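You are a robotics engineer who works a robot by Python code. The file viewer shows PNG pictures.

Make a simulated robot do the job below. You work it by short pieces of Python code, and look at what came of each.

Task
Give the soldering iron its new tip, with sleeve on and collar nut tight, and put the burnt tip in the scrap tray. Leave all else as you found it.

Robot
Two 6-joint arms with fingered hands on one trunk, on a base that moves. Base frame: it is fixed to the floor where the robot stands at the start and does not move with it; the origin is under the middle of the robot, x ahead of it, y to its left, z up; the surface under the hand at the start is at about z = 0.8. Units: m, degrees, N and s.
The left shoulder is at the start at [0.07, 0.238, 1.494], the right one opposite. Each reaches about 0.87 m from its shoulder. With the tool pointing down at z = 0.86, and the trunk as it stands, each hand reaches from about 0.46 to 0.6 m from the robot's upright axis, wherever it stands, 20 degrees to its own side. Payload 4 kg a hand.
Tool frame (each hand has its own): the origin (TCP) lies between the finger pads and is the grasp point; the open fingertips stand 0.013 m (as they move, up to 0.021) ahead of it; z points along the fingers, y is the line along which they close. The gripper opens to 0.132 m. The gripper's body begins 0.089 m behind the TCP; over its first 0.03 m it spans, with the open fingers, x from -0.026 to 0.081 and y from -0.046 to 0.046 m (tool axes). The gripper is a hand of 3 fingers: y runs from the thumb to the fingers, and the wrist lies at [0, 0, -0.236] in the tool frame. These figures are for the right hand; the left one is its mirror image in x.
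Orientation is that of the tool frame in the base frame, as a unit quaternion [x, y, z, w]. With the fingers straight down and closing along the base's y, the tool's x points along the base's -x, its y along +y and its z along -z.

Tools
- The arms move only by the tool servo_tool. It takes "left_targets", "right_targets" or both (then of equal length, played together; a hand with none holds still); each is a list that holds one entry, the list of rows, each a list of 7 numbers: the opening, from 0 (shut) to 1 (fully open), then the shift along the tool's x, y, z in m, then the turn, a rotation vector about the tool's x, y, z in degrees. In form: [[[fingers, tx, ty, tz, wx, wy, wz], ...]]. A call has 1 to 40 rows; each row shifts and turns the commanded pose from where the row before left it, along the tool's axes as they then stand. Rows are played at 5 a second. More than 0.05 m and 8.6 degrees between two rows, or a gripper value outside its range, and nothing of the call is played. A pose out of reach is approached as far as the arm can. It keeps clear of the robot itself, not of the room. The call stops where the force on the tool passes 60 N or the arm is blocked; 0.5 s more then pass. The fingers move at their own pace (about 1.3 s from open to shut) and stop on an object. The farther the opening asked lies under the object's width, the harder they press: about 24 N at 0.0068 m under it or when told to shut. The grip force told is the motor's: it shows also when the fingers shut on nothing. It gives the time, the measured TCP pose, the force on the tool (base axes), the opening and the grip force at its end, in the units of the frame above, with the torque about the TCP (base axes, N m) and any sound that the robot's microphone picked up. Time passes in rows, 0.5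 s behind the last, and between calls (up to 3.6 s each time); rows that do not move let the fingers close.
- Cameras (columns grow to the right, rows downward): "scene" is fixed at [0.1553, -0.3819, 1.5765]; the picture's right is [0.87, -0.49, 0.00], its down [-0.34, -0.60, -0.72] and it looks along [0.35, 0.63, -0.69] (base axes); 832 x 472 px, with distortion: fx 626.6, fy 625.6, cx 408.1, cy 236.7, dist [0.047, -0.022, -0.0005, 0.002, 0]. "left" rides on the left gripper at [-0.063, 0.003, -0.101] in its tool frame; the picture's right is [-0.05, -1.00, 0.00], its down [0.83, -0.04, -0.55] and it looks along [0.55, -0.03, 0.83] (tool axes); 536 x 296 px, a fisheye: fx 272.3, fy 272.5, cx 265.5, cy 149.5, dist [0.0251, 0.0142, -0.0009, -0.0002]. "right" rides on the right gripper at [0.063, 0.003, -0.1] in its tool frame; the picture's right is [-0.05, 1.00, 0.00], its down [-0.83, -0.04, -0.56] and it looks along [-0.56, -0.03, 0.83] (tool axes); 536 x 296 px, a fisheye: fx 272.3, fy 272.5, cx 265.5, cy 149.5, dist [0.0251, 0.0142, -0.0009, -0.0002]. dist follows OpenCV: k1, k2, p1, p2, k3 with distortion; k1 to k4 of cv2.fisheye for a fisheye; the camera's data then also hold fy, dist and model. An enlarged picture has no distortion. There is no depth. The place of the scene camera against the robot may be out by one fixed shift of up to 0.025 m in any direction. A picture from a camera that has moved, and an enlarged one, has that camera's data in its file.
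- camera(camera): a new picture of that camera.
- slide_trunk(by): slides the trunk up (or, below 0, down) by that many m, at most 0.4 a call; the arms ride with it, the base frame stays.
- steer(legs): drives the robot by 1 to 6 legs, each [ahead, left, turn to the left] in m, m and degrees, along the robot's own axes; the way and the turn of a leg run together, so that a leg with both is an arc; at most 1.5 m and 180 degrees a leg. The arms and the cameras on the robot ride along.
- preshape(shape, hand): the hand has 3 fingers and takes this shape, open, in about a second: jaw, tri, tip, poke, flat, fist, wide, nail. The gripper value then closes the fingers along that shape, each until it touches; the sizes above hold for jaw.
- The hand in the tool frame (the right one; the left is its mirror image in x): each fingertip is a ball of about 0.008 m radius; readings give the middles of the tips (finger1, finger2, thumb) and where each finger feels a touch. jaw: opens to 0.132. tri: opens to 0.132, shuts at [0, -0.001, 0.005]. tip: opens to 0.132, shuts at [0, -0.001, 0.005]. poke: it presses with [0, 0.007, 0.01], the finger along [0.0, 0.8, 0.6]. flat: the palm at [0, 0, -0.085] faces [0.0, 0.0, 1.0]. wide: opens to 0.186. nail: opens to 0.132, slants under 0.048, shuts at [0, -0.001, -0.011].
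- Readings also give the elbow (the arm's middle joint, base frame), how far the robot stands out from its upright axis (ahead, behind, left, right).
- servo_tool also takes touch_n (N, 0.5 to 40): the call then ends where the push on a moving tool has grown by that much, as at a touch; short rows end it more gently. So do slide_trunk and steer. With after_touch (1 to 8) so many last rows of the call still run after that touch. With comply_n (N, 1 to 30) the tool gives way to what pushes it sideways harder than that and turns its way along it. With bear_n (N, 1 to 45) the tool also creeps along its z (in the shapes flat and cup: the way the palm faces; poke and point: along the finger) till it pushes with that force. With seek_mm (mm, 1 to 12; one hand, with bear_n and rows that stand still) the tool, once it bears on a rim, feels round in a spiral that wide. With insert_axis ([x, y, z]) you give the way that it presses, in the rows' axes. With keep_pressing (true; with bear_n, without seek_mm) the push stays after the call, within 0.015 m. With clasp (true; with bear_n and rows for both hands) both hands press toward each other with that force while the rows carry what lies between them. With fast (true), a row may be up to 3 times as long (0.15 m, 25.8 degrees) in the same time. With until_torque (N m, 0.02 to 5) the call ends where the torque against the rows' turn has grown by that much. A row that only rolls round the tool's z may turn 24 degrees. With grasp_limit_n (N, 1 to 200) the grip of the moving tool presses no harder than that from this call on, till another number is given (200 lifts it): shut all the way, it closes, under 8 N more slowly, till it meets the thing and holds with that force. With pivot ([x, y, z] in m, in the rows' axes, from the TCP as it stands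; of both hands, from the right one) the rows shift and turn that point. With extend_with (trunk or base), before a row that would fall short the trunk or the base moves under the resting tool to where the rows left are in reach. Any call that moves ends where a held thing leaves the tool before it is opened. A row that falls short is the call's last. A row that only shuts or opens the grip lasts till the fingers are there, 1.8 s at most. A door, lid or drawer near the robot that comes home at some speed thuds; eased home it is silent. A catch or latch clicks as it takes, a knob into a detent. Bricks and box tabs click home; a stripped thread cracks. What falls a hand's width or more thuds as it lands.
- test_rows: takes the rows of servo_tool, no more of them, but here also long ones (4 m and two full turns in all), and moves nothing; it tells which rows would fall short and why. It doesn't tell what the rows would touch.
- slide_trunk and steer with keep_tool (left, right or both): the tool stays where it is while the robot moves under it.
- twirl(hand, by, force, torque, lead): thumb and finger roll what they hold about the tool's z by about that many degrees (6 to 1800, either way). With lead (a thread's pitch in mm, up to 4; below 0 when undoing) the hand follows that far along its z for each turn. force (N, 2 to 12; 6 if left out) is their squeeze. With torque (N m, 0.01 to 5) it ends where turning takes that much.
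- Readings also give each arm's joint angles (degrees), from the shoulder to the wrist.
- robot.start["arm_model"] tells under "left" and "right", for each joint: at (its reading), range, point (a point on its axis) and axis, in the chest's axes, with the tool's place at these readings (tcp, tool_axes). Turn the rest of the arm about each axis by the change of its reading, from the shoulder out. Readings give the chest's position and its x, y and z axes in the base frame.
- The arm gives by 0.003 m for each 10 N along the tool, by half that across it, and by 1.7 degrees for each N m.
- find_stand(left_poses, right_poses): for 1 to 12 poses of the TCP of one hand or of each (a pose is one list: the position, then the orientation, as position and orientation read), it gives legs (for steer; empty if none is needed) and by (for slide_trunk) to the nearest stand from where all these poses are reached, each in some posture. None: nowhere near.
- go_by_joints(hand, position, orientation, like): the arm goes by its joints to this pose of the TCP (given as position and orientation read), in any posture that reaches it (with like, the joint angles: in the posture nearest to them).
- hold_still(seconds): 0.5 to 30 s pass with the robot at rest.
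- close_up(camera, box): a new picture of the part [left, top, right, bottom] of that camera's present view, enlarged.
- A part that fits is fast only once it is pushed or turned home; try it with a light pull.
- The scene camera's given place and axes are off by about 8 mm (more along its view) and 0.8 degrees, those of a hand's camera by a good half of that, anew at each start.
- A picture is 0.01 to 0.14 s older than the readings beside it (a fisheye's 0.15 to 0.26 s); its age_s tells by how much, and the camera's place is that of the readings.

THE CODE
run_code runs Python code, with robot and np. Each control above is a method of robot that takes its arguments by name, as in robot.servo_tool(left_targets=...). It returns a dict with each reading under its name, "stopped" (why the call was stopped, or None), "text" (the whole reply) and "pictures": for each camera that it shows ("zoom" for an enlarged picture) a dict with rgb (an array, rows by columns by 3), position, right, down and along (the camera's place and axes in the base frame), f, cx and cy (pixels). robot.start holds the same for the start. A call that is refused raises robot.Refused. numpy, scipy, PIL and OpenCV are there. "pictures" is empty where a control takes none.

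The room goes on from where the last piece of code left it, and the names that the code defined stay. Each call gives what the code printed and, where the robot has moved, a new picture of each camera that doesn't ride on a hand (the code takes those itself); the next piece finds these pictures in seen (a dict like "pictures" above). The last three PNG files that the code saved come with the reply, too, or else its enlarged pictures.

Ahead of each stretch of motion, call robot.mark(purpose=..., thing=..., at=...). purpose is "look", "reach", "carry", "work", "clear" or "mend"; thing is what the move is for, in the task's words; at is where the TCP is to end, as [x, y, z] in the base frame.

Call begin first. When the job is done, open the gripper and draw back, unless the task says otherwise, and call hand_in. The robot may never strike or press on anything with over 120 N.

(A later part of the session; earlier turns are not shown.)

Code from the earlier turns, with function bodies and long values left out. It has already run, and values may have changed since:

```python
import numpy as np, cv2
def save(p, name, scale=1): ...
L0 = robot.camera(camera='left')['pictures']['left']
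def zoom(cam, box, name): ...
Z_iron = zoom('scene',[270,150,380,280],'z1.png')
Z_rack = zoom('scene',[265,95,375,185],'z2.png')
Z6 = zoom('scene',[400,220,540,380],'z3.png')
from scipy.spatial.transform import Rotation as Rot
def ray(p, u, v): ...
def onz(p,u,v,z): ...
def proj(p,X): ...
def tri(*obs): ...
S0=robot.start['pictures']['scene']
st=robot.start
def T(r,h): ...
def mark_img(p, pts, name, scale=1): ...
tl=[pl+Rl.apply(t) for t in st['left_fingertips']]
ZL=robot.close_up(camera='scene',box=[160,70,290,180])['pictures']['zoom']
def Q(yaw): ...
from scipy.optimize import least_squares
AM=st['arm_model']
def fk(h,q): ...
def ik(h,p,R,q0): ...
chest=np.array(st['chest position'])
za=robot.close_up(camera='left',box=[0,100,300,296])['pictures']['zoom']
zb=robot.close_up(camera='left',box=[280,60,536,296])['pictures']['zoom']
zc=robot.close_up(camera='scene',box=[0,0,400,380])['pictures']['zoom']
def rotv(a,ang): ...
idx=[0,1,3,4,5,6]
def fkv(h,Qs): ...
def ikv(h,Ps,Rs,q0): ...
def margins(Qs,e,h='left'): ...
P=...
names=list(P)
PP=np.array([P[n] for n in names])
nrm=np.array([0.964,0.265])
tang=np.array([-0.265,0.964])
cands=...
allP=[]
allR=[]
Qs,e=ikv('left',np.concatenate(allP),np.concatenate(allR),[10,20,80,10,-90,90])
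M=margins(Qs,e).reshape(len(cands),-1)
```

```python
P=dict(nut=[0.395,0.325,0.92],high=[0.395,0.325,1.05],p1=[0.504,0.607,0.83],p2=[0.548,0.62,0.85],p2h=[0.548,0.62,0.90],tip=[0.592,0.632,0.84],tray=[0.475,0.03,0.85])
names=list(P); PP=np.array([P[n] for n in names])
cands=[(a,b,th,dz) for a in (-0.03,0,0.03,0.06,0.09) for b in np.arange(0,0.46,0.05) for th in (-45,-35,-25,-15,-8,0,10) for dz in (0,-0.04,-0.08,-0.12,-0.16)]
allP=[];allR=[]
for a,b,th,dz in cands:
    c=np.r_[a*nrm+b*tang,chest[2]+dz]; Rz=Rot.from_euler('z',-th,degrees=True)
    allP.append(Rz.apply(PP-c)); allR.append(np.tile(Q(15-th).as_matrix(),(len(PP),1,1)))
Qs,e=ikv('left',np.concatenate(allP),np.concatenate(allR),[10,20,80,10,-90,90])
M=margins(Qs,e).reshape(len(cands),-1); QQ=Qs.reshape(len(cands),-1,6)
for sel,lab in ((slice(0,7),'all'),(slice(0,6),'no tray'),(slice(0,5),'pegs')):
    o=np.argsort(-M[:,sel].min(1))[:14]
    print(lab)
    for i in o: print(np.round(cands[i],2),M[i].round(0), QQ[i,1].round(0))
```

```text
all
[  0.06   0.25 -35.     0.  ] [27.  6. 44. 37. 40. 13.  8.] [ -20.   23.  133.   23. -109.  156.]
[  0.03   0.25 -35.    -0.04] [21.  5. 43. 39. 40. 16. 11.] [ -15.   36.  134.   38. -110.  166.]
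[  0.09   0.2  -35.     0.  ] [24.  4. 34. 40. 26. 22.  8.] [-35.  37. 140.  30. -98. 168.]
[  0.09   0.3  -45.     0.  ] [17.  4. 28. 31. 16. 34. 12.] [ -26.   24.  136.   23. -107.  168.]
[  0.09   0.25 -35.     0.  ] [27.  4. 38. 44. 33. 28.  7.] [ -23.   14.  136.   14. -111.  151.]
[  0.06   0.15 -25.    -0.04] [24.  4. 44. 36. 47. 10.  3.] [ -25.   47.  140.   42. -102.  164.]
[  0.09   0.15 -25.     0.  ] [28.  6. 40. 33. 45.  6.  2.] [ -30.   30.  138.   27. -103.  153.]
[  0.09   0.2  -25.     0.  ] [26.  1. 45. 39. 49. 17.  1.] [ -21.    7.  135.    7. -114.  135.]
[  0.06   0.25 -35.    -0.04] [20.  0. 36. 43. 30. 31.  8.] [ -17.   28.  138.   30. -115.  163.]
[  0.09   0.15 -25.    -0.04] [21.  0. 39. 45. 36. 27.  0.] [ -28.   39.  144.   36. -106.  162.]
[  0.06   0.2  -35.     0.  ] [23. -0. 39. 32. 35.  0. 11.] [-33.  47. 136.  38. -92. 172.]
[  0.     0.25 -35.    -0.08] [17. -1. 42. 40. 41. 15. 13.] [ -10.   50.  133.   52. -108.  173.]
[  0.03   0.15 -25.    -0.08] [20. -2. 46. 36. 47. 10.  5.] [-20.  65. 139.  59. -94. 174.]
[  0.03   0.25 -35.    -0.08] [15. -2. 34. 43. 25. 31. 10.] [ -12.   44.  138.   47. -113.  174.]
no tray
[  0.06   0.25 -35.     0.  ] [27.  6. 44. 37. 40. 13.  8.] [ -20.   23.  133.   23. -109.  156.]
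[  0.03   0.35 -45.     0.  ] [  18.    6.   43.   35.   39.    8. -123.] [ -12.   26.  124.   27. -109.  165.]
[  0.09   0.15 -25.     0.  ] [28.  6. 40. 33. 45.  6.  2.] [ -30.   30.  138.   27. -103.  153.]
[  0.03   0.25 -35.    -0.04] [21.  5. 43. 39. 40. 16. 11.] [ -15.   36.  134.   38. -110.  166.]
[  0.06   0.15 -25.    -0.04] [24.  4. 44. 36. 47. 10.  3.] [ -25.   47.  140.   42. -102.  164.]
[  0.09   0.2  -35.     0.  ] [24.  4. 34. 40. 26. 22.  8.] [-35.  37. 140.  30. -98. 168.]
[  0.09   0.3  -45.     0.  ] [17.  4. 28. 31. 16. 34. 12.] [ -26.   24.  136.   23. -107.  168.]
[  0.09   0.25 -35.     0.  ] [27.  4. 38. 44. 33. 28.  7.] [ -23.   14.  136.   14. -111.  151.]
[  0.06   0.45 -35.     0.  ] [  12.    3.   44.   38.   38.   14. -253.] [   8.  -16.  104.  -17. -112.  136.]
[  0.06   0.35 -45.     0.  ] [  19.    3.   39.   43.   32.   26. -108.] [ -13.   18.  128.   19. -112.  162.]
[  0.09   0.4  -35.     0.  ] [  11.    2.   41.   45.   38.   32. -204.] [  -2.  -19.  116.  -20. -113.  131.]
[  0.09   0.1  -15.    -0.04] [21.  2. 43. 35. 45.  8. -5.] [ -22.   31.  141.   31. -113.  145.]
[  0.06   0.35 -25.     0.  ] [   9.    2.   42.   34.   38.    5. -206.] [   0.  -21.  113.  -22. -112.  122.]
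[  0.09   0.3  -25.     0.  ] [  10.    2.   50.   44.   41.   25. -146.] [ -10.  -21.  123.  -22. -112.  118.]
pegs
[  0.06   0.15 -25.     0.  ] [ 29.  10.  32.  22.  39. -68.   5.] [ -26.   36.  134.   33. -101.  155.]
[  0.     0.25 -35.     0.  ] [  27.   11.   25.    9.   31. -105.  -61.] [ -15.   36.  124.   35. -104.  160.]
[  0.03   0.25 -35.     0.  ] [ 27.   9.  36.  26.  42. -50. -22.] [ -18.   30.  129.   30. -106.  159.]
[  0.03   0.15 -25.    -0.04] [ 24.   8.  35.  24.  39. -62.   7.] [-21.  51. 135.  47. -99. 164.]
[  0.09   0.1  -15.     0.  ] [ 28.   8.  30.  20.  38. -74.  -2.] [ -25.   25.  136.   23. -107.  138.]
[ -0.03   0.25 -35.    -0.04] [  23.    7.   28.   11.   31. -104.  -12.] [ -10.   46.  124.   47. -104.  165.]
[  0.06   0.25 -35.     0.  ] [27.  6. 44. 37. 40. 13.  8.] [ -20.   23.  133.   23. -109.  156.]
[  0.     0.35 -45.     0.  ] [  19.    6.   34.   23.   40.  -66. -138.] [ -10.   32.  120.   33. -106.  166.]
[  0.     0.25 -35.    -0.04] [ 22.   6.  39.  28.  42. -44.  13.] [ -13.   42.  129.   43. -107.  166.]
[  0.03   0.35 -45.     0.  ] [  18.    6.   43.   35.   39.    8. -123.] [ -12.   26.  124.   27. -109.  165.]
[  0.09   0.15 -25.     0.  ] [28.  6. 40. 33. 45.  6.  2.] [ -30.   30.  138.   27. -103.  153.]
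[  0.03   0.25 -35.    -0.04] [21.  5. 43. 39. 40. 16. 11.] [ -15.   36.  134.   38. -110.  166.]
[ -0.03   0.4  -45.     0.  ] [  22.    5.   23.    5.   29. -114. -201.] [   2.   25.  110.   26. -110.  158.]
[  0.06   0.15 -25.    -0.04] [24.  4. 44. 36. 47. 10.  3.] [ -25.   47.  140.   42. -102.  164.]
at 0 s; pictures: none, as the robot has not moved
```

```python
zc=robot.close_up(camera='scene',box=[130,200,330,370])['pictures']['zoom']; save(zc,'z1.png')
zd=robot.close_up(camera='right',box=[0,0,200,140])['pictures']['zoom']; save(zd,'z2.png')
cands=[(a,b,th,dz) for a in (0.0,0.02,0.04,0.06) for b in np.arange(0.12,0.32,0.02) for th in (-38,-34,-30,-26,-22) for dz in (0,-0.02,-0.04,-0.06,-0.08)]
allP=[];allR=[]
for a,b,th,dz in cands:
    c=np.r_[a*nrm+b*tang,chest[2]+dz]; Rz=Rot.from_euler('z',-th,degrees=True)
    allP.append(Rz.apply(PP-c)); allR.append(np.tile(Q(-30-th).as_matrix(),(len(PP),1,1)))
Qs,e=ikv('left',np.concatenate(allP),np.concatenate(allR),[10,20,80,10,-90,90])
M=margins(Qs,e).reshape(len(cands),-1); QQ=Qs.reshape(len(cands),-1,6)
o=np.argsort(-M.min(1))[:25]
for i in o: print(np.round(cands[i],2),M[i].round(0), QQ[i,1].round(0), QQ[i,5].round(0))
print(robot.find_stand(left_poses=[P[n]+list(Q(-20).as_quat()) for n in ['nut','high','p1','p2','p2h']]))
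```

```text
[  0.02   0.26 -38.    -0.04] [23. 11. 40. 37. 36. 12. 14.] [ -18.   46.  133.   45. -103.  128.] [  5.  49.  32.  61. -60.  50.]
[  0.     0.26 -38.    -0.08] [20. 10. 36. 41. 30. 18. 15.] [-15.  61. 134.  59. -98. 136.] [  3.  53.  38.  63. -64.  53.]
[  0.04   0.26 -38.    -0.02] [25. 10. 40. 38. 35. 15. 13.] [ -20.   37.  133.   36. -105.  124.] [  1.  47.  35.  61. -57.  52.]
[  0.     0.22 -34.    -0.08] [21.  9. 41. 37. 40.  9. 13.] [-19.  69. 135.  62. -91. 135.] [ 13.  51.  29.  57. -65.  45.]
[  0.06   0.24 -38.     0.  ] [30.  9. 38. 37. 32. 13. 12.] [ -27.   37.  135.   33. -100.  124.] [ -1.  46.  33.  64. -54.  49.]
[  0.04   0.24 -38.    -0.02] [28.  9. 38. 36. 32. 11. 13.] [-26.  48. 135.  43. -97. 130.] [  1.  48.  31.  64. -56.  48.]
[  0.02   0.26 -38.    -0.06] [20.  9. 36. 43. 29. 22. 13.] [ -17.   51.  135.   50. -103.  133.] [ -2.  52.  42.  64. -62.  56.]
[  0.06   0.26 -38.     0.  ] [28.  9. 40. 38. 35. 16. 11.] [ -22.   28.  133.   27. -106.  118.] [ -1.  45.  36.  61. -55.  53.]
[  0.02   0.24 -38.    -0.04] [26.  9. 38. 36. 33.  8. 15.] [-25.  60. 135.  52. -91. 136.] [  6.  50.  28.  63. -59.  46.]
[  0.04   0.26 -38.    -0.04] [22.  8. 36. 43. 29. 24. 12.] [ -19.   41.  136.   41. -107.  128.] [ -5.  51.  44.  64. -59.  57.]
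[  0.     0.24 -34.    -0.08] [17.  8. 44. 38. 43. 13. 12.] [ -11.   51.  133.   53. -107.  128.] [ 12.  50.  33.  56. -66.  49.]
[  0.02   0.22 -34.    -0.06] [22.  8. 40. 38. 37. 14. 11.] [-20.  58. 136.  53. -97. 132.] [  6.  50.  34.  59. -62.  48.]
[  0.     0.26 -38.    -0.06] [22. 12. 41. 36. 38.  8. 15.] [-16.  55. 132.  53. -99. 132.] [ 10.  50.  28.  59. -62.  47.]
[  0.06   0.22 -38.     0.  ] [30.  8. 37. 35. 30.  8. 12.] [-33.  48. 136.  39. -92. 131.] [ -0.  47.  28.  66. -53.  44.]
[  0.04   0.2  -30.    -0.04] [22.  8. 45. 37. 45. 11.  8.] [ -19.   41.  136.   40. -107.  120.] [ 11.  46.  31.  54. -61.  45.]
[  0.02   0.24 -38.    -0.06] [24.  7. 33. 41. 25. 19. 14.] [-26.  70. 137.  58. -86. 142.] [ -2.  53.  39.  66. -61.  52.]
[  0.04   0.22 -34.    -0.04] [23.  7. 39. 40. 35. 17. 10.] [ -22.   47.  137.   44. -102.  127.] [  2.  49.  37.  61. -60.  50.]
[  0.02   0.26 -38.    -0.08] [18.  7. 30. 39. 14. 29. 13.] [ -16.   57.  137.   56. -102.  137.] [ -7.  56.  49.  67. -63.  60.]
[  0.06   0.22 -34.    -0.02] [26.  7. 39. 40. 34. 19.  9.] [ -24.   37.  137.   34. -105.  121.] [ -1.  47.  39.  61. -58.  51.]
[  0.06   0.22 -34.     0.  ] [29. 10. 41. 34. 39.  7.  9.] [ -25.   33.  134.   30. -103.  117.] [  7.  44.  27.  58. -55.  44.]
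[  0.02   0.2  -30.    -0.08] [17.  7. 43. 40. 43. 17.  8.] [ -15.   54.  137.   54. -104.  128.] [ 10.  50.  37.  56. -66.  48.]
[  0.02   0.2  -30.    -0.06] [20.  9. 45. 35. 47.  6.  9.] [ -16.   49.  135.   49. -105.  124.] [ 17.  47.  26.  52. -63.  42.]
[  0.04   0.22 -38.    -0.02] [28.  7. 37. 34. 30.  6. 14.] [-33.  63. 137.  49. -84. 139.] [  3.  49.  26.  66. -55.  43.]
[  0.06   0.26 -38.    -0.02] [24.  6. 36. 42. 29. 25. 11.] [ -21.   31.  136.   31. -109.  121.] [ -7.  49.  45.  63. -56.  59.]
[  0.04   0.24 -38.    -0.04] [25.  6. 33. 41. 25. 21. 13.] [-25.  55. 138.  48. -96. 135.] [ -6.  51.  41.  67. -58.  54.]
{'stopped': None, 'text': 'legs: [[0.075, 0.0, 0.0]]\nby: -0.4', 'legs': [[0.075, 0.0, 0.0]], 'by': -0.4, 'pictures': {}}
at 0 s; pictures: scene, z1.png, z2.png
```

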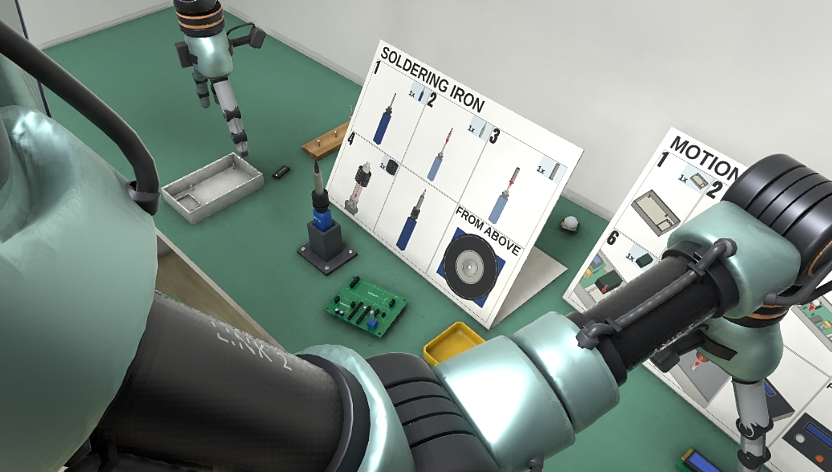

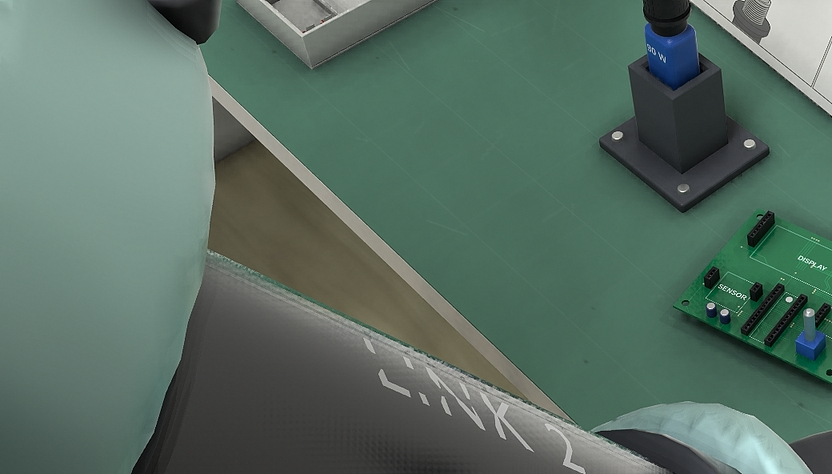

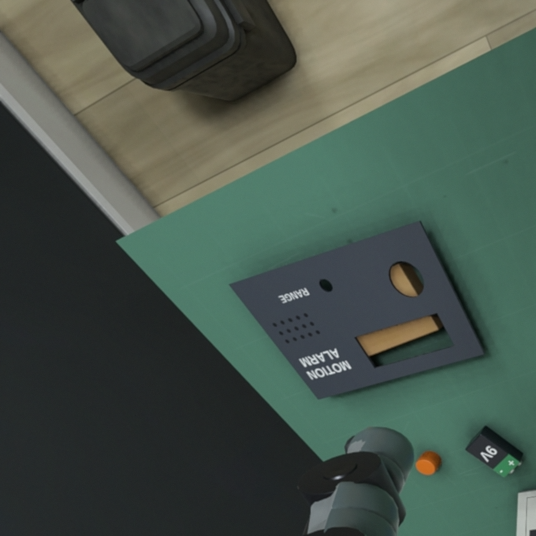

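```python
state={'r':st}
def upd(r):
    if 'left_position' in r: state['r']=r
    return r
def cur(h='left'): return T(state['r'],h)
def show(r,h='left'):
    upd(r); p,R=T(r,h)
    yaw=(R*Rot.from_quat([0,1,0,0]).inv()).as_euler('xyz',degrees=True)
    print('t',r.get('clock'),'stop:',r['stopped'],'| p',p,'tilt/yaw',yaw.round(2),'| F',r[h+'_wrist_force'],'M',r[h+'_wrist_torque'],'| w',r[h+'_width'],'grip',r[h+'_finger_force'])
    print('   tips',r[h+'_fingertips'],'q',r[h+'_joint angles'],'chest z',r['chest position'][2])
    known=('clock','left_','right_','trunk travel','robot x','stands out','chest ')
    for l in r['text'].split('\n'):
        if not l.startswith(known) or 'touch' in l: print('   >',l)
    return r
def rows_from(p0,R0,poses):
    rows=[]; p,R=np.array(p0,float),R0
    for pp,RR,g in poses:
        rows.append([float(np.clip(g,0,1))]+[float(x) for x in R.inv().apply(np.array(pp)-p)]+[float(x) for x in np.degrees((R.inv()*RR).as_rotvec())])
        p,R=np.array(pp,float),RR
    return rows
from scipy.spatial.transform import Slerp
def path(p0,R0,g0,wps,step=0.04,rstep=8.0,blend=0.03,acc=0.014,endstep=None):
    """wps: list of (pos,Rot,opening); rounded corners, eased ends"""
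    Ps=[np.array(p0,float)]+[np.array(w[0],float) for w in wps]; Rs=[R0]+[w[1] for w in wps]; Gs=[g0]+[w[2] for w in wps]
    Ls=[max(np.linalg.norm(Ps[i+1]-Ps[i]),np.degrees((Rs[i].inv()*Rs[i+1]).magnitude())/rstep*step,1e-5) for i in range(len(wps))]
    S=np.r_[0,np.cumsum(Ls)]; sl=Slerp(S,Rot.concatenate(Rs))
    lin=lambda s: np.array([np.interp(s,S,[p[k] for p in Ps]) for k in range(3)])
    def pos(s):
        for i in range(1,len(S)-1):
            b=min(blend,Ls[i-1]/2,Ls[i]/2)
            if abs(s-S[i])<b:
                u=(s-S[i]+b)/(2*b); return (1-u)**2*lin(S[i]-b)+2*u*(1-u)*Ps[i]+u*u*lin(S[i]+b)
        return lin(s)
    tot=S[-1]; ea=endstep or acc
    for n in range(1,200):
        v=np.minimum(step,np.minimum(acc*np.arange(1,n+1),ea*np.arange(n,0,-1)))
        if v.sum()>=tot: break
    ss=np.minimum(np.cumsum(v)*tot/v.sum(),tot)
    return [(pos(s),sl(s),np.interp(s,S,Gs)) for s in ss]
grip={'left':1.0,'right':1.0}
def go(wps,h='left',test=False,hold=0,g0=None,kw={},**pk):
    p0,R0=cur(h)
    rows=rows_from(p0,R0,path(p0,R0,grip[h] if g0 is None else g0,wps,**pk))
    rows+= [[rows[-1][0],0,0,0,0,0,0]]*hold
    if test: 
        r=robot.test_rows(**{h+'_targets':[rows]}); print(len(rows),r['text']); return r
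    r=robot.servo_tool(**{h+'_targets':[rows]},**kw); grip[h]=rows[-1][0]
    return show(r,h)
W=lambda w: w/0.132
B=np.array([-0.011,0.2665,0]); TH=-38
toR=lambda p: Rot.from_euler('z',-TH,degrees=True).apply(np.array(p)-B)+[-0.0023,-0.003,0]
seq=[([0.395,0.325,1.05],-45),([0.395,0.325,0.92],-45),([0.395,0.325,1.05],-45),([0.43,0.5,1.0],-15),([0.504,0.607,0.92],15),([0.504,0.607,0.83],15),([0.548,0.62,0.9],15),([0.548,0.62,0.85],15),([0.592,0.632,0.92],15),([0.592,0.632,0.84],15),([0.43,0.5,1.0],-15),([0.395,0.325,1.05],-45),([0.42,0.15,0.95],-45),([0.475,0.03,0.84],-45)]
p0,R0=cur()
rows=rows_from(p0,R0,[(toR(p),Q(y-TH),0.4) for p,y in seq])
print(robot.test_rows(left_targets=[rows])['text']); print(toR(seq[0][0]))
```

```text
left hand would fall short: row 4, 5, 6, 11, 12, 13, 14 (row 4: the arm can't take that pose from this posture; short by 0.09 m and 15.0 degrees; another posture of the arm reaches the last pose; with extend_with the robot looks for a place from which the rows are in reach)
left fingertips at the last pose, as now bent (base frame): [[0.546, 0.181, 0.837], [0.523, 0.184, 0.837], [0.516, 0.035, 0.837]]
[0.2816 0.2931 1.05  ]
at 0 s; pictures: scene
```

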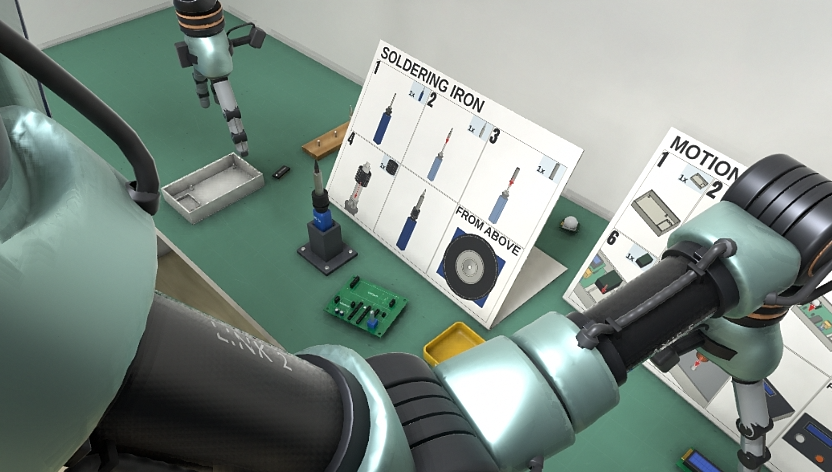

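```python
def corr(p,x):
    """camera p with shift x[:3] and small turn x[3:] (deg), base axes"""
    q=dict(p); Rr_=Rot.from_rotvec(np.radians(x[3:6]))
    q['position']=np.array(p['position'])+x[:3]
    for k in ('right','down','along'): q[k]=Rr_.apply(p[k])
    return q
# tie points: (scene obs),(hand obs), height guess
ties=[((Z_iron,336,359),('L',713/2-.25,15/2-.25)),((Z_iron,422,428),('L',811/2-.25,7/2-.25)),
      ((ZL,450,355),('L',None,None)),
      ((S0,161,191),('L',298/2,265/2)),((S0,192,213),('L',430/2,235/2)),((S0,233,153),('L',204/2,45/2)),
      ((Z6,127,271),('L',1024/2,55/2)),
      ((S0,489,328),('R',946/2,104/2))]
ties=[t for t in ties if t[1][1] is not None]
tipobs=[((ZL,331,146),tl[1]),((ZL,388,129),tl[0]),((ZL,492,349),tl[2])]
Lobs=[((228/2,224/2),tl[0]),((248/2,303/2),tl[1]),((817/2,298/2),tl[2])]
X0=[tri(t[0],({'L':L0,'R':R0_}[t[1][0]],)+t[1][1:])[0] for t in ties] if False else None
Rpic=robot.camera(camera='right')['pictures']['right']
HC={'L':L0,'R':Rpic}
X0=np.array([tri(t[0],(HC[t[1][0]],)+t[1][1:])[0] for t in ties])
def res(x):
    xs,xl,xr=x[:6],x[6:12],x[12:18]; X=x[18:].reshape(-1,3); r=[]
    r+=list(xs[:3]/0.015)+list(xs[3:]/0.5)+list(xl[:3]/0.003)+list(xl[3:]/0.3)+list(xr[:3]/0.003)+list(xr[3:]/0.3)
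    for t,Xi in zip(ties,X):
        p,u,v=t[0]; r+=list((proj(corr(p,xs),Xi)-[u,v])/p['f']/0.0015)
        p=HC[t[1][0]]; r+=list((proj(corr(p,xl if t[1][0]=='L' else xr),Xi)-t[1][1:])/1.0)
    for (p,u,v),Xi in tipobs: r+=list((proj(corr(p,xs),Xi)-[u,v])/p['f']/0.002)
    for uv,Xi in Lobs: r+=list((proj(corr(L0,xl),Xi)-uv)/3.0)
    return np.array(r)
s=least_squares(res,np.r_[np.zeros(18),X0.ravel()])
print(s.x[:18].reshape(3,6)); print(s.x[18:].reshape(-1,3)); print(s.fun.round(1))
XS=s.x[:6]; SC=lambda p: corr(p,XS)
zt=s.x[18:].reshape(-1,3)[-1,2]
a_,b_=onz(SC(S0),489,328,0.8),onz(SC(S0),328,197,0.8); c_=onz(SC(S0),567,269,0.8)
print('sheet',a_,b_,c_)
n_=np.cross(b_-a_,[0,0,1]); n_/=np.linalg.norm(n_); t_=(b_-a_)/np.linalg.norm(b_-a_)
o,d=ray(SC(S0),583,149); top=o+d*((a_-o)@t_)/(d@t_); print('top right',top)
o,d=ray(SC(S0),380,40); print('top left',o+d*(top[2]-o[2])/d[2])
for n,(u,v) in dict(p1=(409,268),p2=(499,220),p3=(587,173)).items(): print(n,onz(SC(Z_rack),u,v,0.815))
C=(onz(SC(Z_iron),336,359,0.809)+onz(SC(Z_iron),508,370,0.809))/2; print('iron',C)
```

```text
[[-0.0043 -0.0008 -0.016  -0.324   0.376  -0.2434]
 [ 0.0023  0.0008  0.0027  0.0389 -0.1279  0.24  ]
 [-0.0002 -0.0002 -0.0002 -0.0265  0.0157  0.0085]]
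[[0.3627 0.35   0.813 ]
 [0.3786 0.29   0.8135]
 [0.1932 0.6003 0.8269]
 [0.2233 0.5059 0.8344]
 [0.3422 0.64   0.8317]
 [0.3886 0.1452 0.8492]
 [0.5542 0.0772 0.7809]]
[-0.3 -0.1 -1.1 -0.6  0.8 -0.5  0.8  0.3  0.9  0.1 -0.4  0.8 -0.1 -0.1
 -0.1 -0.1  0.1  0.   0.1 -0.  -0.   0.1 -0.1  0.   0.  -0.1  0.1  0.
 -0.   0.  -0.7 -0.3  0.3 -0.5  0.5  0.1 -0.1  0.3 -0.3  0.1  0.2 -0.2
  0.  -0.1 -0.  -0.  -0.5  0.4  0.7  0.3  0.4 -0.4 -0.4  0.2 -0.3  0.6
  0.3 -0.5]
sheet [0.5442 0.0658 0.8   ] [0.4594 0.4657 0.8   ] [0.7253 0.1025 0.8   ]
top right [0.6898 0.0967 1.0592]
top left [0.5995 0.5048 1.0592]
p1 [0.5023 0.6019 0.815 ]
p2 [0.5454 0.6134 0.815 ]
p3 [0.589  0.6251 0.815 ]
iron [0.3967 0.331  0.809 ]
at 0 s; pictures: none, as the robot has not moved
```

```python
P=dict(nut=[0.395,0.329,0.92],high=[0.395,0.329,1.05],t0=[0.405,0.37,1.03],t1=[0.425,0.44,0.96],t2=[0.45,0.52,0.925],p1h=[0.502,0.602,0.91],p1=[0.502,0.602,0.83],p2h=[0.545,0.613,0.91],tip=[0.589,0.625,0.842],tiph=[0.589,0.625,0.91],tray=[0.475,0.035,0.84])
PP=np.array(list(P.values()))
cands=[(a,b,th,dz) for a in (0.02,0.04,0.06,0.08) for b in np.arange(0.14,0.33,0.02) for th in (-42,-38,-34,-30,-26,-22) for dz in (0,-0.02,-0.04,-0.06)]
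allP=[];allR=[]
for a,b,th,dz in cands:
    c=np.r_[a*nrm+b*tang,chest[2]+dz]; Rz=Rot.from_euler('z',-th,degrees=True)
    allP.append(Rz.apply(PP-c)); allR.append(np.tile(Q(-40-th).as_matrix(),(len(PP),1,1)))
Qs,e=ikv('left',np.concatenate(allP),np.concatenate(allR),[10,20,80,10,-90,90])
M=np.minimum(margins(Qs,e),78-Qs[:,1]).reshape(len(cands),-1); QQ=Qs.reshape(len(cands),-1,6)
o=np.argsort(-M.min(1))[:16]
for i in o: print(np.round(cands[i],2),M[i].round(0))
print(QQ[o[0]].round(0))
```

```text
[  0.06   0.22 -34.     0.  ] [29.  9. 13. 19. 12. 13. 32. 17. 13. 22. 10.]
[  0.06   0.24 -38.     0.  ] [30.  9. 12. 15.  8.  9. 31. 14. 18. 19. 12.]
[  0.06   0.2  -34.     0.  ] [30.  8. 10. 11.  8. 11. 31. 16.  9. 21. 11.]
[  0.08   0.26 -38.     0.  ] [28.  7. 11. 23. 14. 10. 32. 14. 29. 18. 10.]
[  0.06   0.24 -34.     0.  ] [27.  7. 14. 26. 17. 15. 33. 19. 16. 23.  8.]
[  0.04   0.24 -34.    -0.02] [24.  7. 14. 17.  9. 10. 30. 16. 15. 22. 11.]
[  0.06   0.2  -30.    -0.02] [25.  7. 11. 15.  7. 10. 30. 16. 18. 22.  7.]
[  0.08   0.22 -34.     0.  ] [29.  7. 10. 21. 12. 11. 32. 15. 24. 20.  8.]
[  0.06   0.26 -38.     0.  ] [28. 10. 13. 22. 13. 11. 32. 16. 20. 20.  7.]
[  0.08   0.24 -38.     0.  ] [29.  7.  9. 17.  9.  7. 30. 12. 27. 17. 10.]
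[  0.08   0.28 -42.     0.  ] [29.  8. 10. 20. 10.  6. 31. 10. 30. 15. 11.]
[  0.08   0.18 -30.     0.  ] [29.  6. 10. 17. 11. 13. 32. 17. 16. 22.  7.]
[  0.06   0.2  -30.     0.  ] [28. 10. 14. 23. 16. 17. 34. 21.  6. 25.  8.]
[  0.08   0.2  -30.     0.  ] [28.  7. 11. 24. 16. 15. 33. 19. 19. 23.  6.]
[  0.04   0.18 -26.    -0.04] [21.  6. 12. 12.  6. 12. 30. 19.  9. 25.  6.]
[  0.06   0.16 -26.    -0.02] [27.  7. 11. 11.  7. 13. 31. 19.  7. 24.  6.]
[[ -26.   18.  113.   16.  -86.   91.]
 [ -26.   35.  135.   32. -102.  108.]
 [ -35.   53.  131.   42.  -84.  116.]
 [ -43.   59.  116.   45.  -64.  109.]
 [ -48.   66.  102.   55.  -48.   99.]
 [ -42.   65.   83.   72.  -45.   74.]
 [ -23.   46.   63.   60.  -50.   58.]
 [ -30.   61.   72.   71.  -53.   64.]
 [   3.   45.   33.   58.  -56.   38.]
 [ -15.   56.   59.   68.  -60.   54.]
 [  26.  -13.   40.  -13.  -67.   95.]]
at 0 s; pictures: none, as the robot has not moved
```

```python
B=np.array([-0.003,0.2376,0]); TH=-34
out=[([0.395,0.329,1.05],-45),([0.405,0.37,1.03],-37),([0.425,0.44,0.96],-20),([0.45,0.52,0.925],-3),([0.502,0.602,0.91],15)]
seq=[out[0],([0.395,0.329,0.92],-45)]+out+[([0.502,0.602,0.83],15),([0.502,0.602,0.91],15),([0.545,0.613,0.91],15),([0.545,0.613,0.85],15),([0.545,0.613,0.91],15),([0.589,0.625,0.91],15),([0.589,0.625,0.84],15),([0.589,0.625,0.91],15)]+out[::-1]+[([0.42,0.15,0.95],-45),([0.475,0.035,0.83],-45)]
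p0,R0=cur()
rows=rows_from(p0,R0,[(toR(p),Q(y-TH),0.4) for p,y in seq])
print(robot.test_rows(left_targets=[rows])['text']); print(toR(seq[0][0]))
```

```text
left hand would fall short: row 21, 22 (row 21: the arm would meet the robot's body; short by 0.063 m and 0.0 degrees; no clear posture reaches the last pose from here; it does with the base 0.071 m ahead and -0.071 to the left; it does with the tool turned by [-25.0, -17.0, 0.0] degrees about the base axes; with extend_with the robot looks for a place from which the rows are in reach)
left fingertips at the last pose, as now bent (base frame): [[0.532, 0.166, 0.827], [0.508, 0.17, 0.827], [0.492, 0.022, 0.827]]
[0.2765 0.2953 1.05  ]
at 0 s; pictures: scene
```

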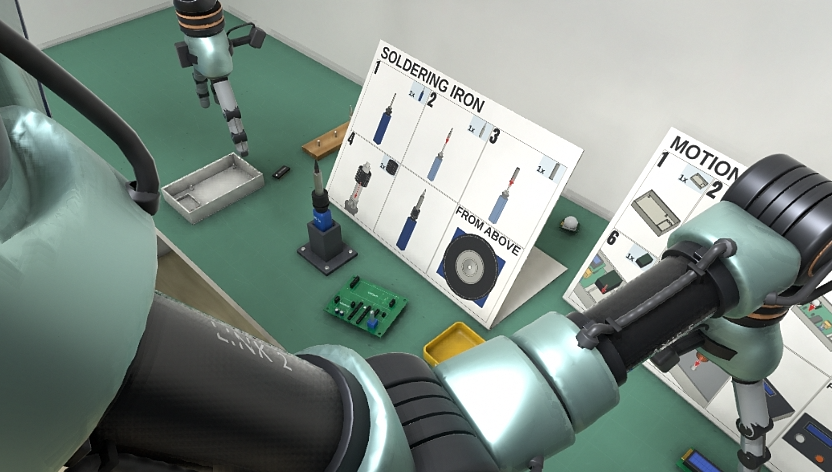

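```python
print([onz(SC(Z6),u,v,0.82) for u,v in [(385,303),(280,380)]],[onz(Rpic,u/2,v/2,0.82) for u,v in [(872,82),(996,65)]])
for Bx,TH in (([-0.003,0.2376,0],-34),([0.002,0.218,0],-34),([0.002,0.218,0],-36)):
    B=np.array(Bx)
    for lean in (25,35):
        Rt=lambda l,y: Rot.from_euler('z',-TH,degrees=True)*Rot.from_euler('x',-l,degrees=True)*Q(y)
        s2=[(toR(p),Q(y-TH),0.4) for p,y in seq[:-2]]+[(toR([0.43,0.2,0.96]),Rt(lean*0.7,-45),0.4),(toR([0.472,0.04,0.88]),Rt(lean,-45),0.4),(toR([0.472,0.035,0.835]),Rt(lean,-45),0.4)]
        print(Bx,TH,lean,robot.test_rows(left_targets=[rows_from(p0,R0,s2)])['text'].split('\n')[0])
```

```text
[array([0.5019, 0.0843, 0.82  ]), array([0.4322, 0.0702, 0.82  ])] [array([ 0.5375, -0.022 ,  0.82  ]), array([0.514 , 0.0839, 0.82  ])]
[-0.003, 0.2376, 0] -34 25 every row is in reach
[-0.003, 0.2376, 0] -34 35 every row is in reach
[0.002, 0.218, 0] -34 25 every row is in reach
[0.002, 0.218, 0] -34 35 every row is in reach
[0.002, 0.218, 0] -36 25 every row is in reach
[0.002, 0.218, 0] -36 35 every row is in reach
at 0 s; pictures: scene
```

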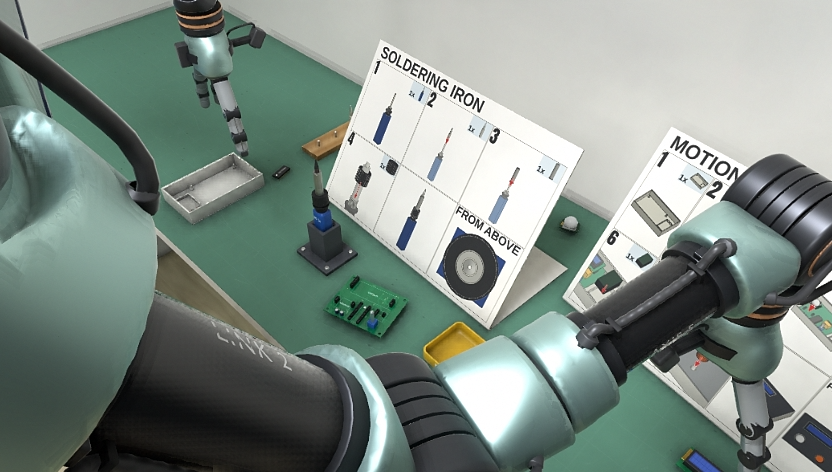

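```python
B=np.array([-0.003,0.2376,0]); TH=-34
robot.mark(purpose='reach',thing='collar nut',at=[0.395,0.329,1.05])
show(robot.preshape(shape='tip',hand='left'))
go([(toR([0.395,0.329,1.05]),Q(-45-TH),W(0.055))])
r=show(robot.steer(legs=[[-0.072,0.2333,-34]])); print(r['robot x, y, heading'], r['right_position'])
La=robot.camera(camera='left')['pictures']['left']; save(La,'l.png',2)
```

```text
t 0.9 stop: None | p [0.3075 0.4503 1.0233] tilt/yaw [-0.11  0.11 -0.  ] | F [0.1, 0.4, -0.3] M [-0.01, -0.02, 0.01] | w 0.1319 grip 0.0
   tips [[-0.0114, 0.0742, 0.0051], [0.0126, 0.0741, 0.0051], [0.0003, -0.0754, 0.0044]] q [-37.0, 78.3, 0.0, 114.7, 63.0, -61.3, 117.7] chest z 1.4947
t 3.3 stop: None | p [0.2764 0.2932 1.0518] tilt/yaw [ -0.09  -0.24 -11.02] | F [-0.5, 0.4, 0.3] M [0.03, 0.03, 0.0] | w 0.0545 grip 0.1
   tips [[-0.0116, 0.0341, 0.0052], [0.0117, 0.0347, 0.004], [0.0001, -0.0367, 0.0032]] q [-25.0, 28.8, 0.0, 135.9, 27.0, -105.7, 100.1] chest z 1.4932
   > left joints allow a turn about the tool's z of: [270.0, -70.0]
t 5.9 stop: None | p [0.3915 0.3308 1.0505] tilt/yaw [  0.     0.   -44.82] | F [0.8, 0.6, -0.4] M [-0.02, -0.01, -0.02] | w 0.0552 grip 0.0
   tips [[-0.0116, 0.0341, 0.0052], [0.0117, 0.0347, 0.004], [-0.0008, -0.0374, 0.0038]] q [-24.8, 28.1, 0.0, 135.8, 26.3, -106.2, 99.6] chest z 1.4952
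[0.0016, 0.2403, -34.2] [0.3169, -0.2598, 1.0318]
at 6 s; pictures: scene, l.png
```

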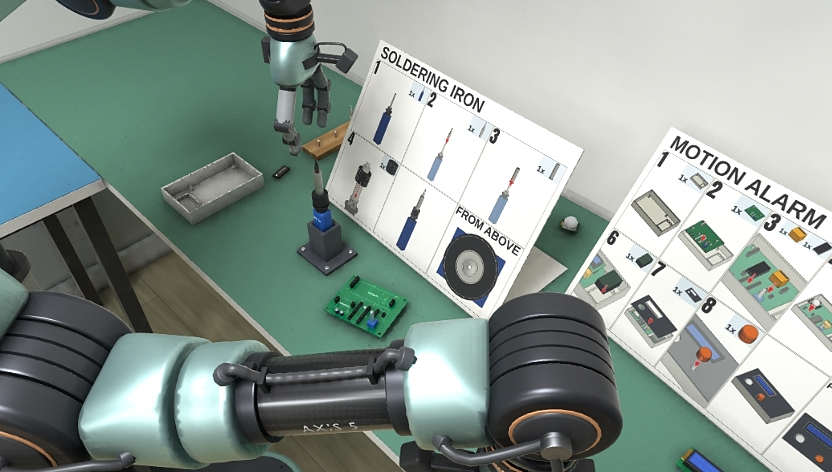

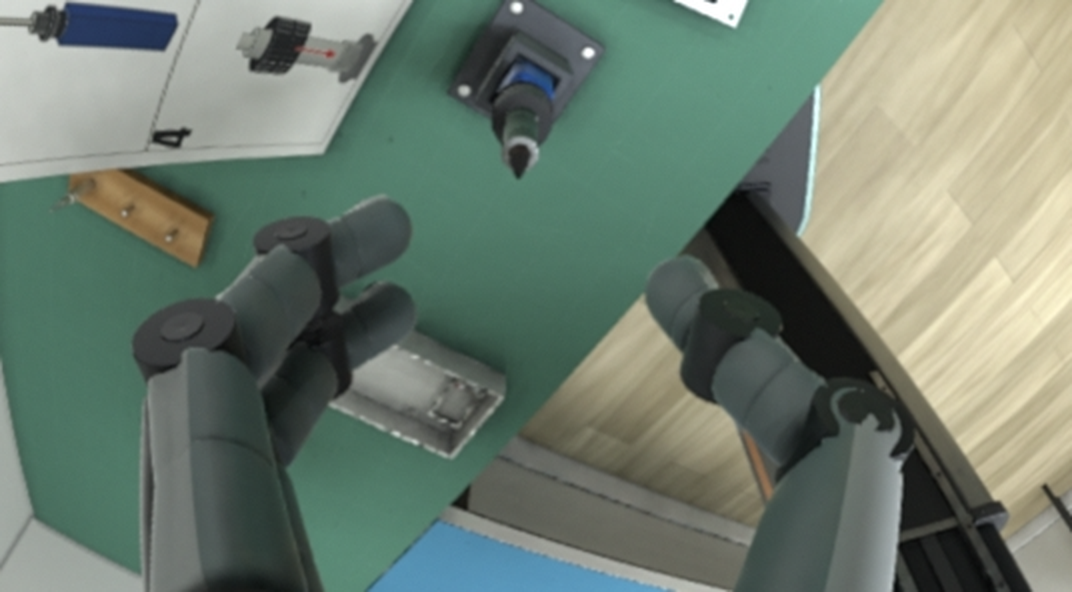

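```python
ra=state['r']
A1=robot.close_up(camera='left',box=[212,0,312,100])['pictures']['zoom']; save(A1,'z1.png',1.5)
A2=robot.close_up(camera='left',box=[15,65,115,145])['pictures']['zoom']; save(A2,'z2.png',1.5)
A3=robot.close_up(camera='scene',box=[270,95,370,235])['pictures']['zoom']; save(A3,'z3.png',1.5)
for A in (A1,A2,A3): print({k:v for k,v in A.items() if k!='rgb'},A['rgb'].shape)
print({k:v for k,v in La.items() if k!='rgb'})
print(ra['text'])
```

```text
{'position': array([0.4378, 0.2888, 1.1501]), 'right': array([-0.668 , -0.7442, -0.    ]), 'down': array([-0.6194,  0.556 ,  0.5542]), 'along': array([-0.4124,  0.3703, -0.8324]), 'f': 1248.3, 'cx': 286.3, 'cy': 764.9, 'age_s': 0.209} (536, 536, 3)
{'position': array([0.4378, 0.2888, 1.1501]), 'right': array([-0.668 , -0.7442, -0.    ]), 'down': array([-0.6194,  0.556 ,  0.5542]), 'along': array([-0.4124,  0.3703, -0.8324]), 'f': 779.4, 'cx': 1011.6, 'cy': 445.4, 'age_s': 0.209} (536, 536, 3)
{'position': array([ 0.1553, -0.3819,  1.5765]), 'right': array([ 0.8712, -0.4909,  0.    ]), 'down': array([-0.3391, -0.6019, -0.723 ]), 'along': array([ 0.3549,  0.6299, -0.6908]), 'f': 2121.1, 'cx': 713.9, 'cy': 479.2, 'age_s': 0.036} (474, 832, 3)
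{'position': array([0.4378, 0.2888, 1.1501]), 'right': array([-0.668 , -0.7442, -0.    ]), 'down': array([-0.6194,  0.556 ,  0.5542]), 'along': array([-0.4124,  0.3703, -0.8324]), 'f': 272.3, 'cx': 265.5, 'cy': 149.5, 'fy': 272.5, 'dist': array([ 0.0251,  0.0142, -0.0009, -0.0002]), 'model': 'fisheye', 'age_s': 0.209}
clock: 5.9
left_position: [0.3915, 0.3308, 1.0505]
left_orientation: [0.381, 0.924, 0.0, 0.0]
left_wrist_force: [0.8, 0.6, -0.4]
left_wrist_torque: [-0.02, -0.01, -0.02]
left_width: 0.0552
left_finger_force: 0.0
left_shape: tip
left_fingertips: [[-0.0116, 0.0341, 0.0052], [0.0117, 0.0347, 0.004], [-0.0008, -0.0374, 0.0038]]
left_joint angles: [-24.8, 28.1, 0.0, 135.8, 26.3, -106.2, 99.6]
left_elbow: [0.1973, 0.5741, 1.2245]
right_position: [0.3169, -0.2598, 1.0318]
right_orientation: [0.291, 0.957, -0.001, -0.001]
right_wrist_force: [-0.1, 0.3, -0.6]
right_wrist_torque: [0.01, 0.0, 0.0]
right_width: 0.1318
right_finger_force: 0.1
right_shape: jaw
right_fingertips: [[0.0112, 0.074, 0.004], [-0.0127, 0.0739, 0.0051], [0.0, -0.0749, 0.0042]]
right_joint angles: [24.5, 0.0, 0.0, 80.6, -0.1, -105.1, -90.0]
right_elbow: [0.0548, -0.0815, 1.2184]
trunk travel left (down, up): [-0.94, 0.0]
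robot x, y, heading: [0.0016, 0.2403, -34.2]
stands out: [0.581, 0.24, 0.462, 0.322]
chest position: [0.0017, 0.2411, 1.4952]
chest axes: [[0.8297, -0.5582, -0.0013], [0.5581, 0.8297, -0.0014], [0.0018, 0.0005, 1.0]]
at 6 s; pictures: z1.png, z2.png, z3.png
```

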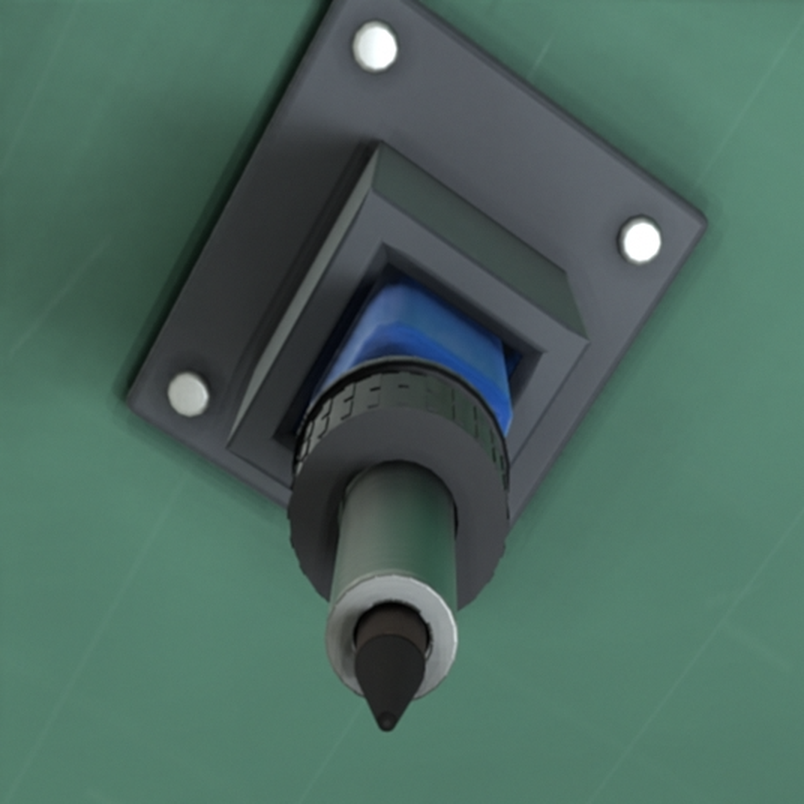

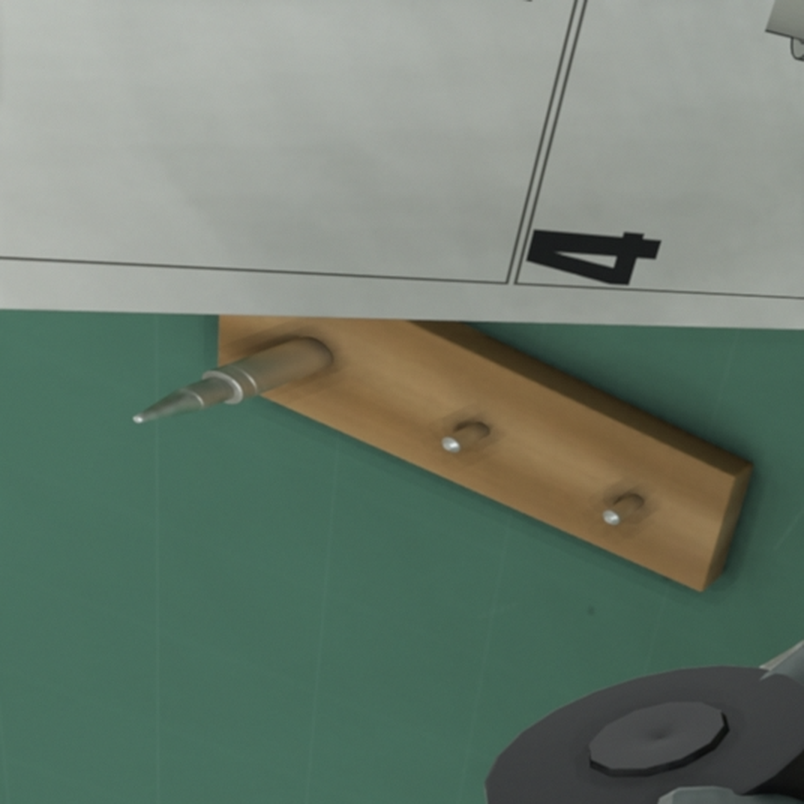

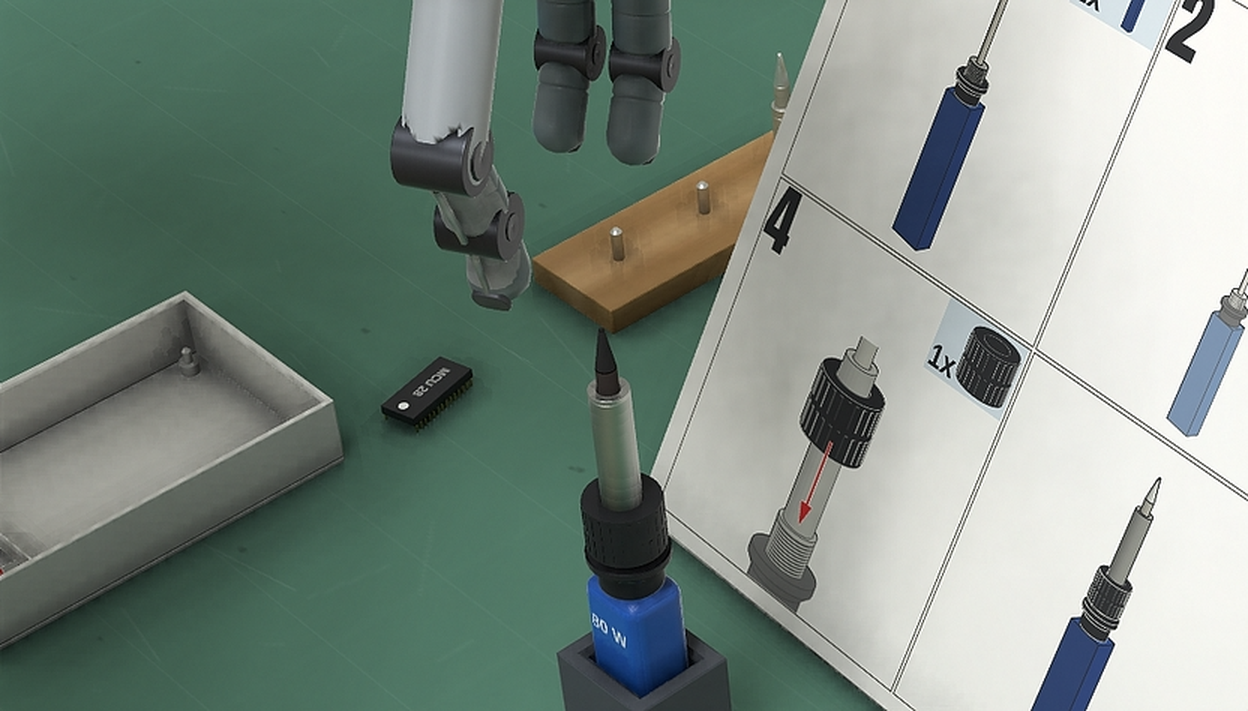

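```python
S=lambda u,v,k=1.5: ((u+.5)/k-.5,(v+.5)/k-.5)
def hcorr(p,r,x,dp=np.zeros(3)):
    """hand camera p (readings r) with mount error x in tool axes"""
    _,R=T(r,'left'); return corr(p,np.r_[R.apply(x[:3])+dp,R.apply(x[3:6])])
views={'0':st,'a':ra}
OBS=[]  # (point name, view or None, pic, u, v, sigma px)
def ob(n,view,p,uv,s=1.5): OBS.append((n,view,p,uv[0],uv[1],s))
ob('sl',None,Z_iron,(336,359));ob('sf',None,Z_iron,(422,428));ob('sr',None,Z_iron,(508,370))
ob('sl','0',L0,S(713,15,2),.6);ob('sf','0',L0,S(811,7,2),.6)
ob('sr','a',A1,S(375,46));ob('sf','a',A1,S(640,239));ob('sb','a',A1,S(188,394))
ob('pt','a',A1,S(387,722));ob('slv','a',A1,S(392,637));ob('nut','a',A1,S(399,515),2)
ob('pt',None,A3,S(602,331));ob('slv',None,A3,S(608,390));ob('nut',None,A3,S(622,496),2)
ob('p1','a',A2,S(611,517));ob('p2','a',A2,S(451,444));ob('p3','a',A2,S(138,419))
ob('p1',None,Z_rack,(408,240));ob('p2',None,Z_rack,(497,192));ob('p3',None,Z_rack,(577,57))
ob('rc1','a',A2,S(703,590),2);ob('rc1',None,Z_rack,(321,270),2);ob('rc2','a',A2,S(737,476),2);ob('rc2',None,Z_rack,(404,320),2)
ob('b1',None,S0,(161,191),1);ob('b1','0',L0,S(298,265,2),1);ob('b1','a',La,S(452,457,2),1)
ob('b2',None,S0,(192,213),1);ob('b2','0',L0,S(430,235,2),1);ob('b2','a',La,S(505,392,2),1)
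ob('b3',None,S0,(233,153),1);ob('b3','0',L0,S(204,45,2),1)
ob('pot',None,Z6,(127,271),2);ob('pot','0',L0,S(1024,55,2),1)
ob('sh',None,A3,S(648,490),6);ob('sh','a',La,S(325,154,2),1)
OBS=[o for o in OBS if o[0]!='sh']
TIPS=[] # (view, fingertip index, cam 'S'/'H', pic,u,v,sigma)
TIPS+=[('0',1,'S',ZL,331,146,4),('0',0,'S',ZL,388,129,5),('0',2,'S',ZL,492,349,5)]
TIPS+=[('a',1,'S',A3,*S(559,128),3),('a',0,'S',A3,*S(633,139),3),('a',2,'S',A3,*S(499,275),4)]
TIPS+=[('a',0,'H',La,*S(381,227,2),2.5),('a',1,'H',La,*S(387,311,2),2.5),('a',2,'H',La,*S(679,289,2),2.5)]
TIPS+=[('0',0,'H',L0,*S(228,224,2),3),('0',1,'H',L0,*S(248,303,2),3),('0',2,'H',L0,*S(817,298,2),3)]
def BA(verbose=True,psig=0.001):
    global XS,XH,PT,DV
    pn=sorted({o[0] for o in OBS if sum(q[0]==o[0] for q in OBS)>1}); vn=list(views)
    X0=[tri(*[(SC(o[2]) if o[1] is None else o[2],o[3],o[4]) for o in OBS if o[0]==n])[0] for n in pn]
    def unpack(x): return x[:6],x[6:12],dict(zip(vn,x[12:12+6*len(vn)].reshape(-1,6))),dict(zip(pn,x[12+6*len(vn):].reshape(-1,3)))
    def cam(p,view,xs,xh,dv):
        if view is None: return corr(p,xs)
        return corr(hcorr(p,views[view],xh),dv[view])
    def res(x,lab=False):
        xs,xh,dv,X=unpack(x); r=list(xs[:3]/0.015)+list(xs[3:]/0.5)+list(xh[:3]/0.003)+list(xh[3:]/0.3); L=[]
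        for v in vn: r+=list(dv[v][:3]/(psig*(2 if v=='0' else 1)))+list(dv[v][3:]/0.1)
        for n,view,p,u,v,s in OBS:
            if n in X:
                e=(proj(cam(p,view,xs,xh,dv),X[n])-[u,v])/s; r+=list(e); L.append((n,view,e.round(1)))
        for view,i,c,p,u,v,s in TIPS:
            pp,R=T(views[view],'left'); Xi=pp+R.apply(views[view]['left_fingertips'][i])+dv[view][:3]
            e=(proj(cam(p,None if c=='S' else view,xs,xh,dv),Xi)-[u,v])/s; r+=list(e); L.append((f'tip{i}{c}',view,e.round(1)))
        return L if lab else np.array(r)
    s=least_squares(res,np.r_[XS,np.zeros(6+6*len(vn)),np.ravel(X0)],x_scale=np.r_[[.001]*3,[.1]*3,[.001]*3,[.1]*3,([.001]*3+[.1]*3)*len(vn),[.001]*3*len(pn)])
    XS,XH,DV,PT=unpack(s.x)
    if verbose:
        print('scene',XS,'hand',XH); print({k:v.round(4) for k,v in DV.items()})
        for k,v in PT.items(): print(k,v)
        print([l for l in res(s.x,True) if np.abs(l[2]).max()>1.2], 'cost',round(s.cost,1))
BA()
HCm=lambda p,r: hcorr(p,r,XH)
d=np.linalg.norm
def dia(p,X,px): return px/p['f']*((X-p['position'])@p['along'])
print('nut d',dia(A1,PT['nut'],221/1.5),'sleeve d',dia(A1,PT['slv'],130/1.5),'tip d',dia(A1,PT['slv']+[0,0,.006],70/1.5))
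for z in np.arange(0.89,1.005,0.005): print(round(z,3),(proj(SC(A3),[*PT['slv'][:2],z])*1.5).round(0),end='; ')
```

```text
scene [-0.0022 -0.0012 -0.0157 -0.386   0.1556 -0.0854] hand [-0.0037 -0.     -0.0038 -0.0371 -0.084  -0.3236]
{'0': array([ 0.002 ,  0.001 , -0.0009,  0.0366, -0.0085,  0.0336]), 'a': array([-0.0005, -0.0002,  0.0003, -0.0235,  0.0223,  0.0023])}
b1 [0.1954 0.6014 0.8258]
b2 [0.2255 0.5063 0.8315]
b3 [0.345  0.6422 0.8294]
nut [0.3992 0.3267 0.9383]
p1 [0.5054 0.601  0.8286]
p2 [0.5477 0.6126 0.8291]
p3 [0.5909 0.6258 0.8686]
pot [0.3926 0.1456 0.8486]
pt [0.3988 0.3273 1.0006]
rc1 [0.4753 0.6181 0.8147]
rc2 [0.4876 0.5662 0.8203]
sf [0.3823 0.2904 0.8129]
sl [0.3659 0.3502 0.8125]
slv [0.3989 0.3272 0.9788]
sr [0.4318 0.3047 0.8125]
[] cost 11.2
nut d 0.024349858243566634 sleeve d 0.0120013173958243 tip d 0.006275536300843133
0.89 [636. 613.]; 0.895 [635. 602.]; 0.9 [633. 590.]; 0.905 [631. 578.]; 0.91 [630. 566.]; 0.915 [628. 553.]; 0.92 [627. 541.]; 0.925 [625. 529.]; 0.93 [624. 516.]; 0.935 [622. 504.]; 0.94 [620. 491.]; 0.945 [619. 478.]; 0.95 [617. 465.]; 0.955 [616. 453.]; 0.96 [614. 440.]; 0.965 [612. 426.]; 0.97 [611. 413.]; 0.975 [609. 400.]; 0.98 [607. 386.]; 0.985 [605. 373.]; 0.99 [604. 359.]; 0.995 [602. 346.]; 1.0 [600. 332.];
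at 6 s; pictures: none, as the robot has not moved
```

```python
IR=np.array([0.399,0.327])
robot.mark(purpose='reach',thing='collar nut',at=[*IR,0.933])
rb=go([([*IR,1.02],Q(-45),W(0.05)),([*IR,0.933],Q(-45),W(0.04))],step=0.03,endstep=0.006,acc=0.01)
Lb=robot.camera(camera='left')['pictures']['left']; save(Lb,'l.png',2)
B1=robot.close_up(camera='left',box=[180,70,380,290])['pictures']['zoom']; save(B1,'z1.png',1.5)
B3=robot.close_up(camera='scene',box=[275,150,365,240])['pictures']['zoom']; save(B3,'z3.png',1.5)
```

```text
t 7.6 stop: None | p [0.3984 0.3249 0.933 ] tilt/yaw [  0.15  -0.06 -44.82] | F [-0.4, -0.3, 0.0] M [0.0, 0.01, 0.02] | w 0.0403 grip 0.1
   tips [[-0.0119, 0.0279, 0.0052], [0.0122, 0.0281, 0.0051], [0.0, -0.029, 0.004]] q [-24.7, 15.0, 0.0, 115.1, 13.5, -89.6, 85.3] chest z 1.4948
   > left joints allow a turn about the tool's z of: [250.0, -80.0]
at 8 s; pictures: scene, l.png, z1.png, z3.png
```

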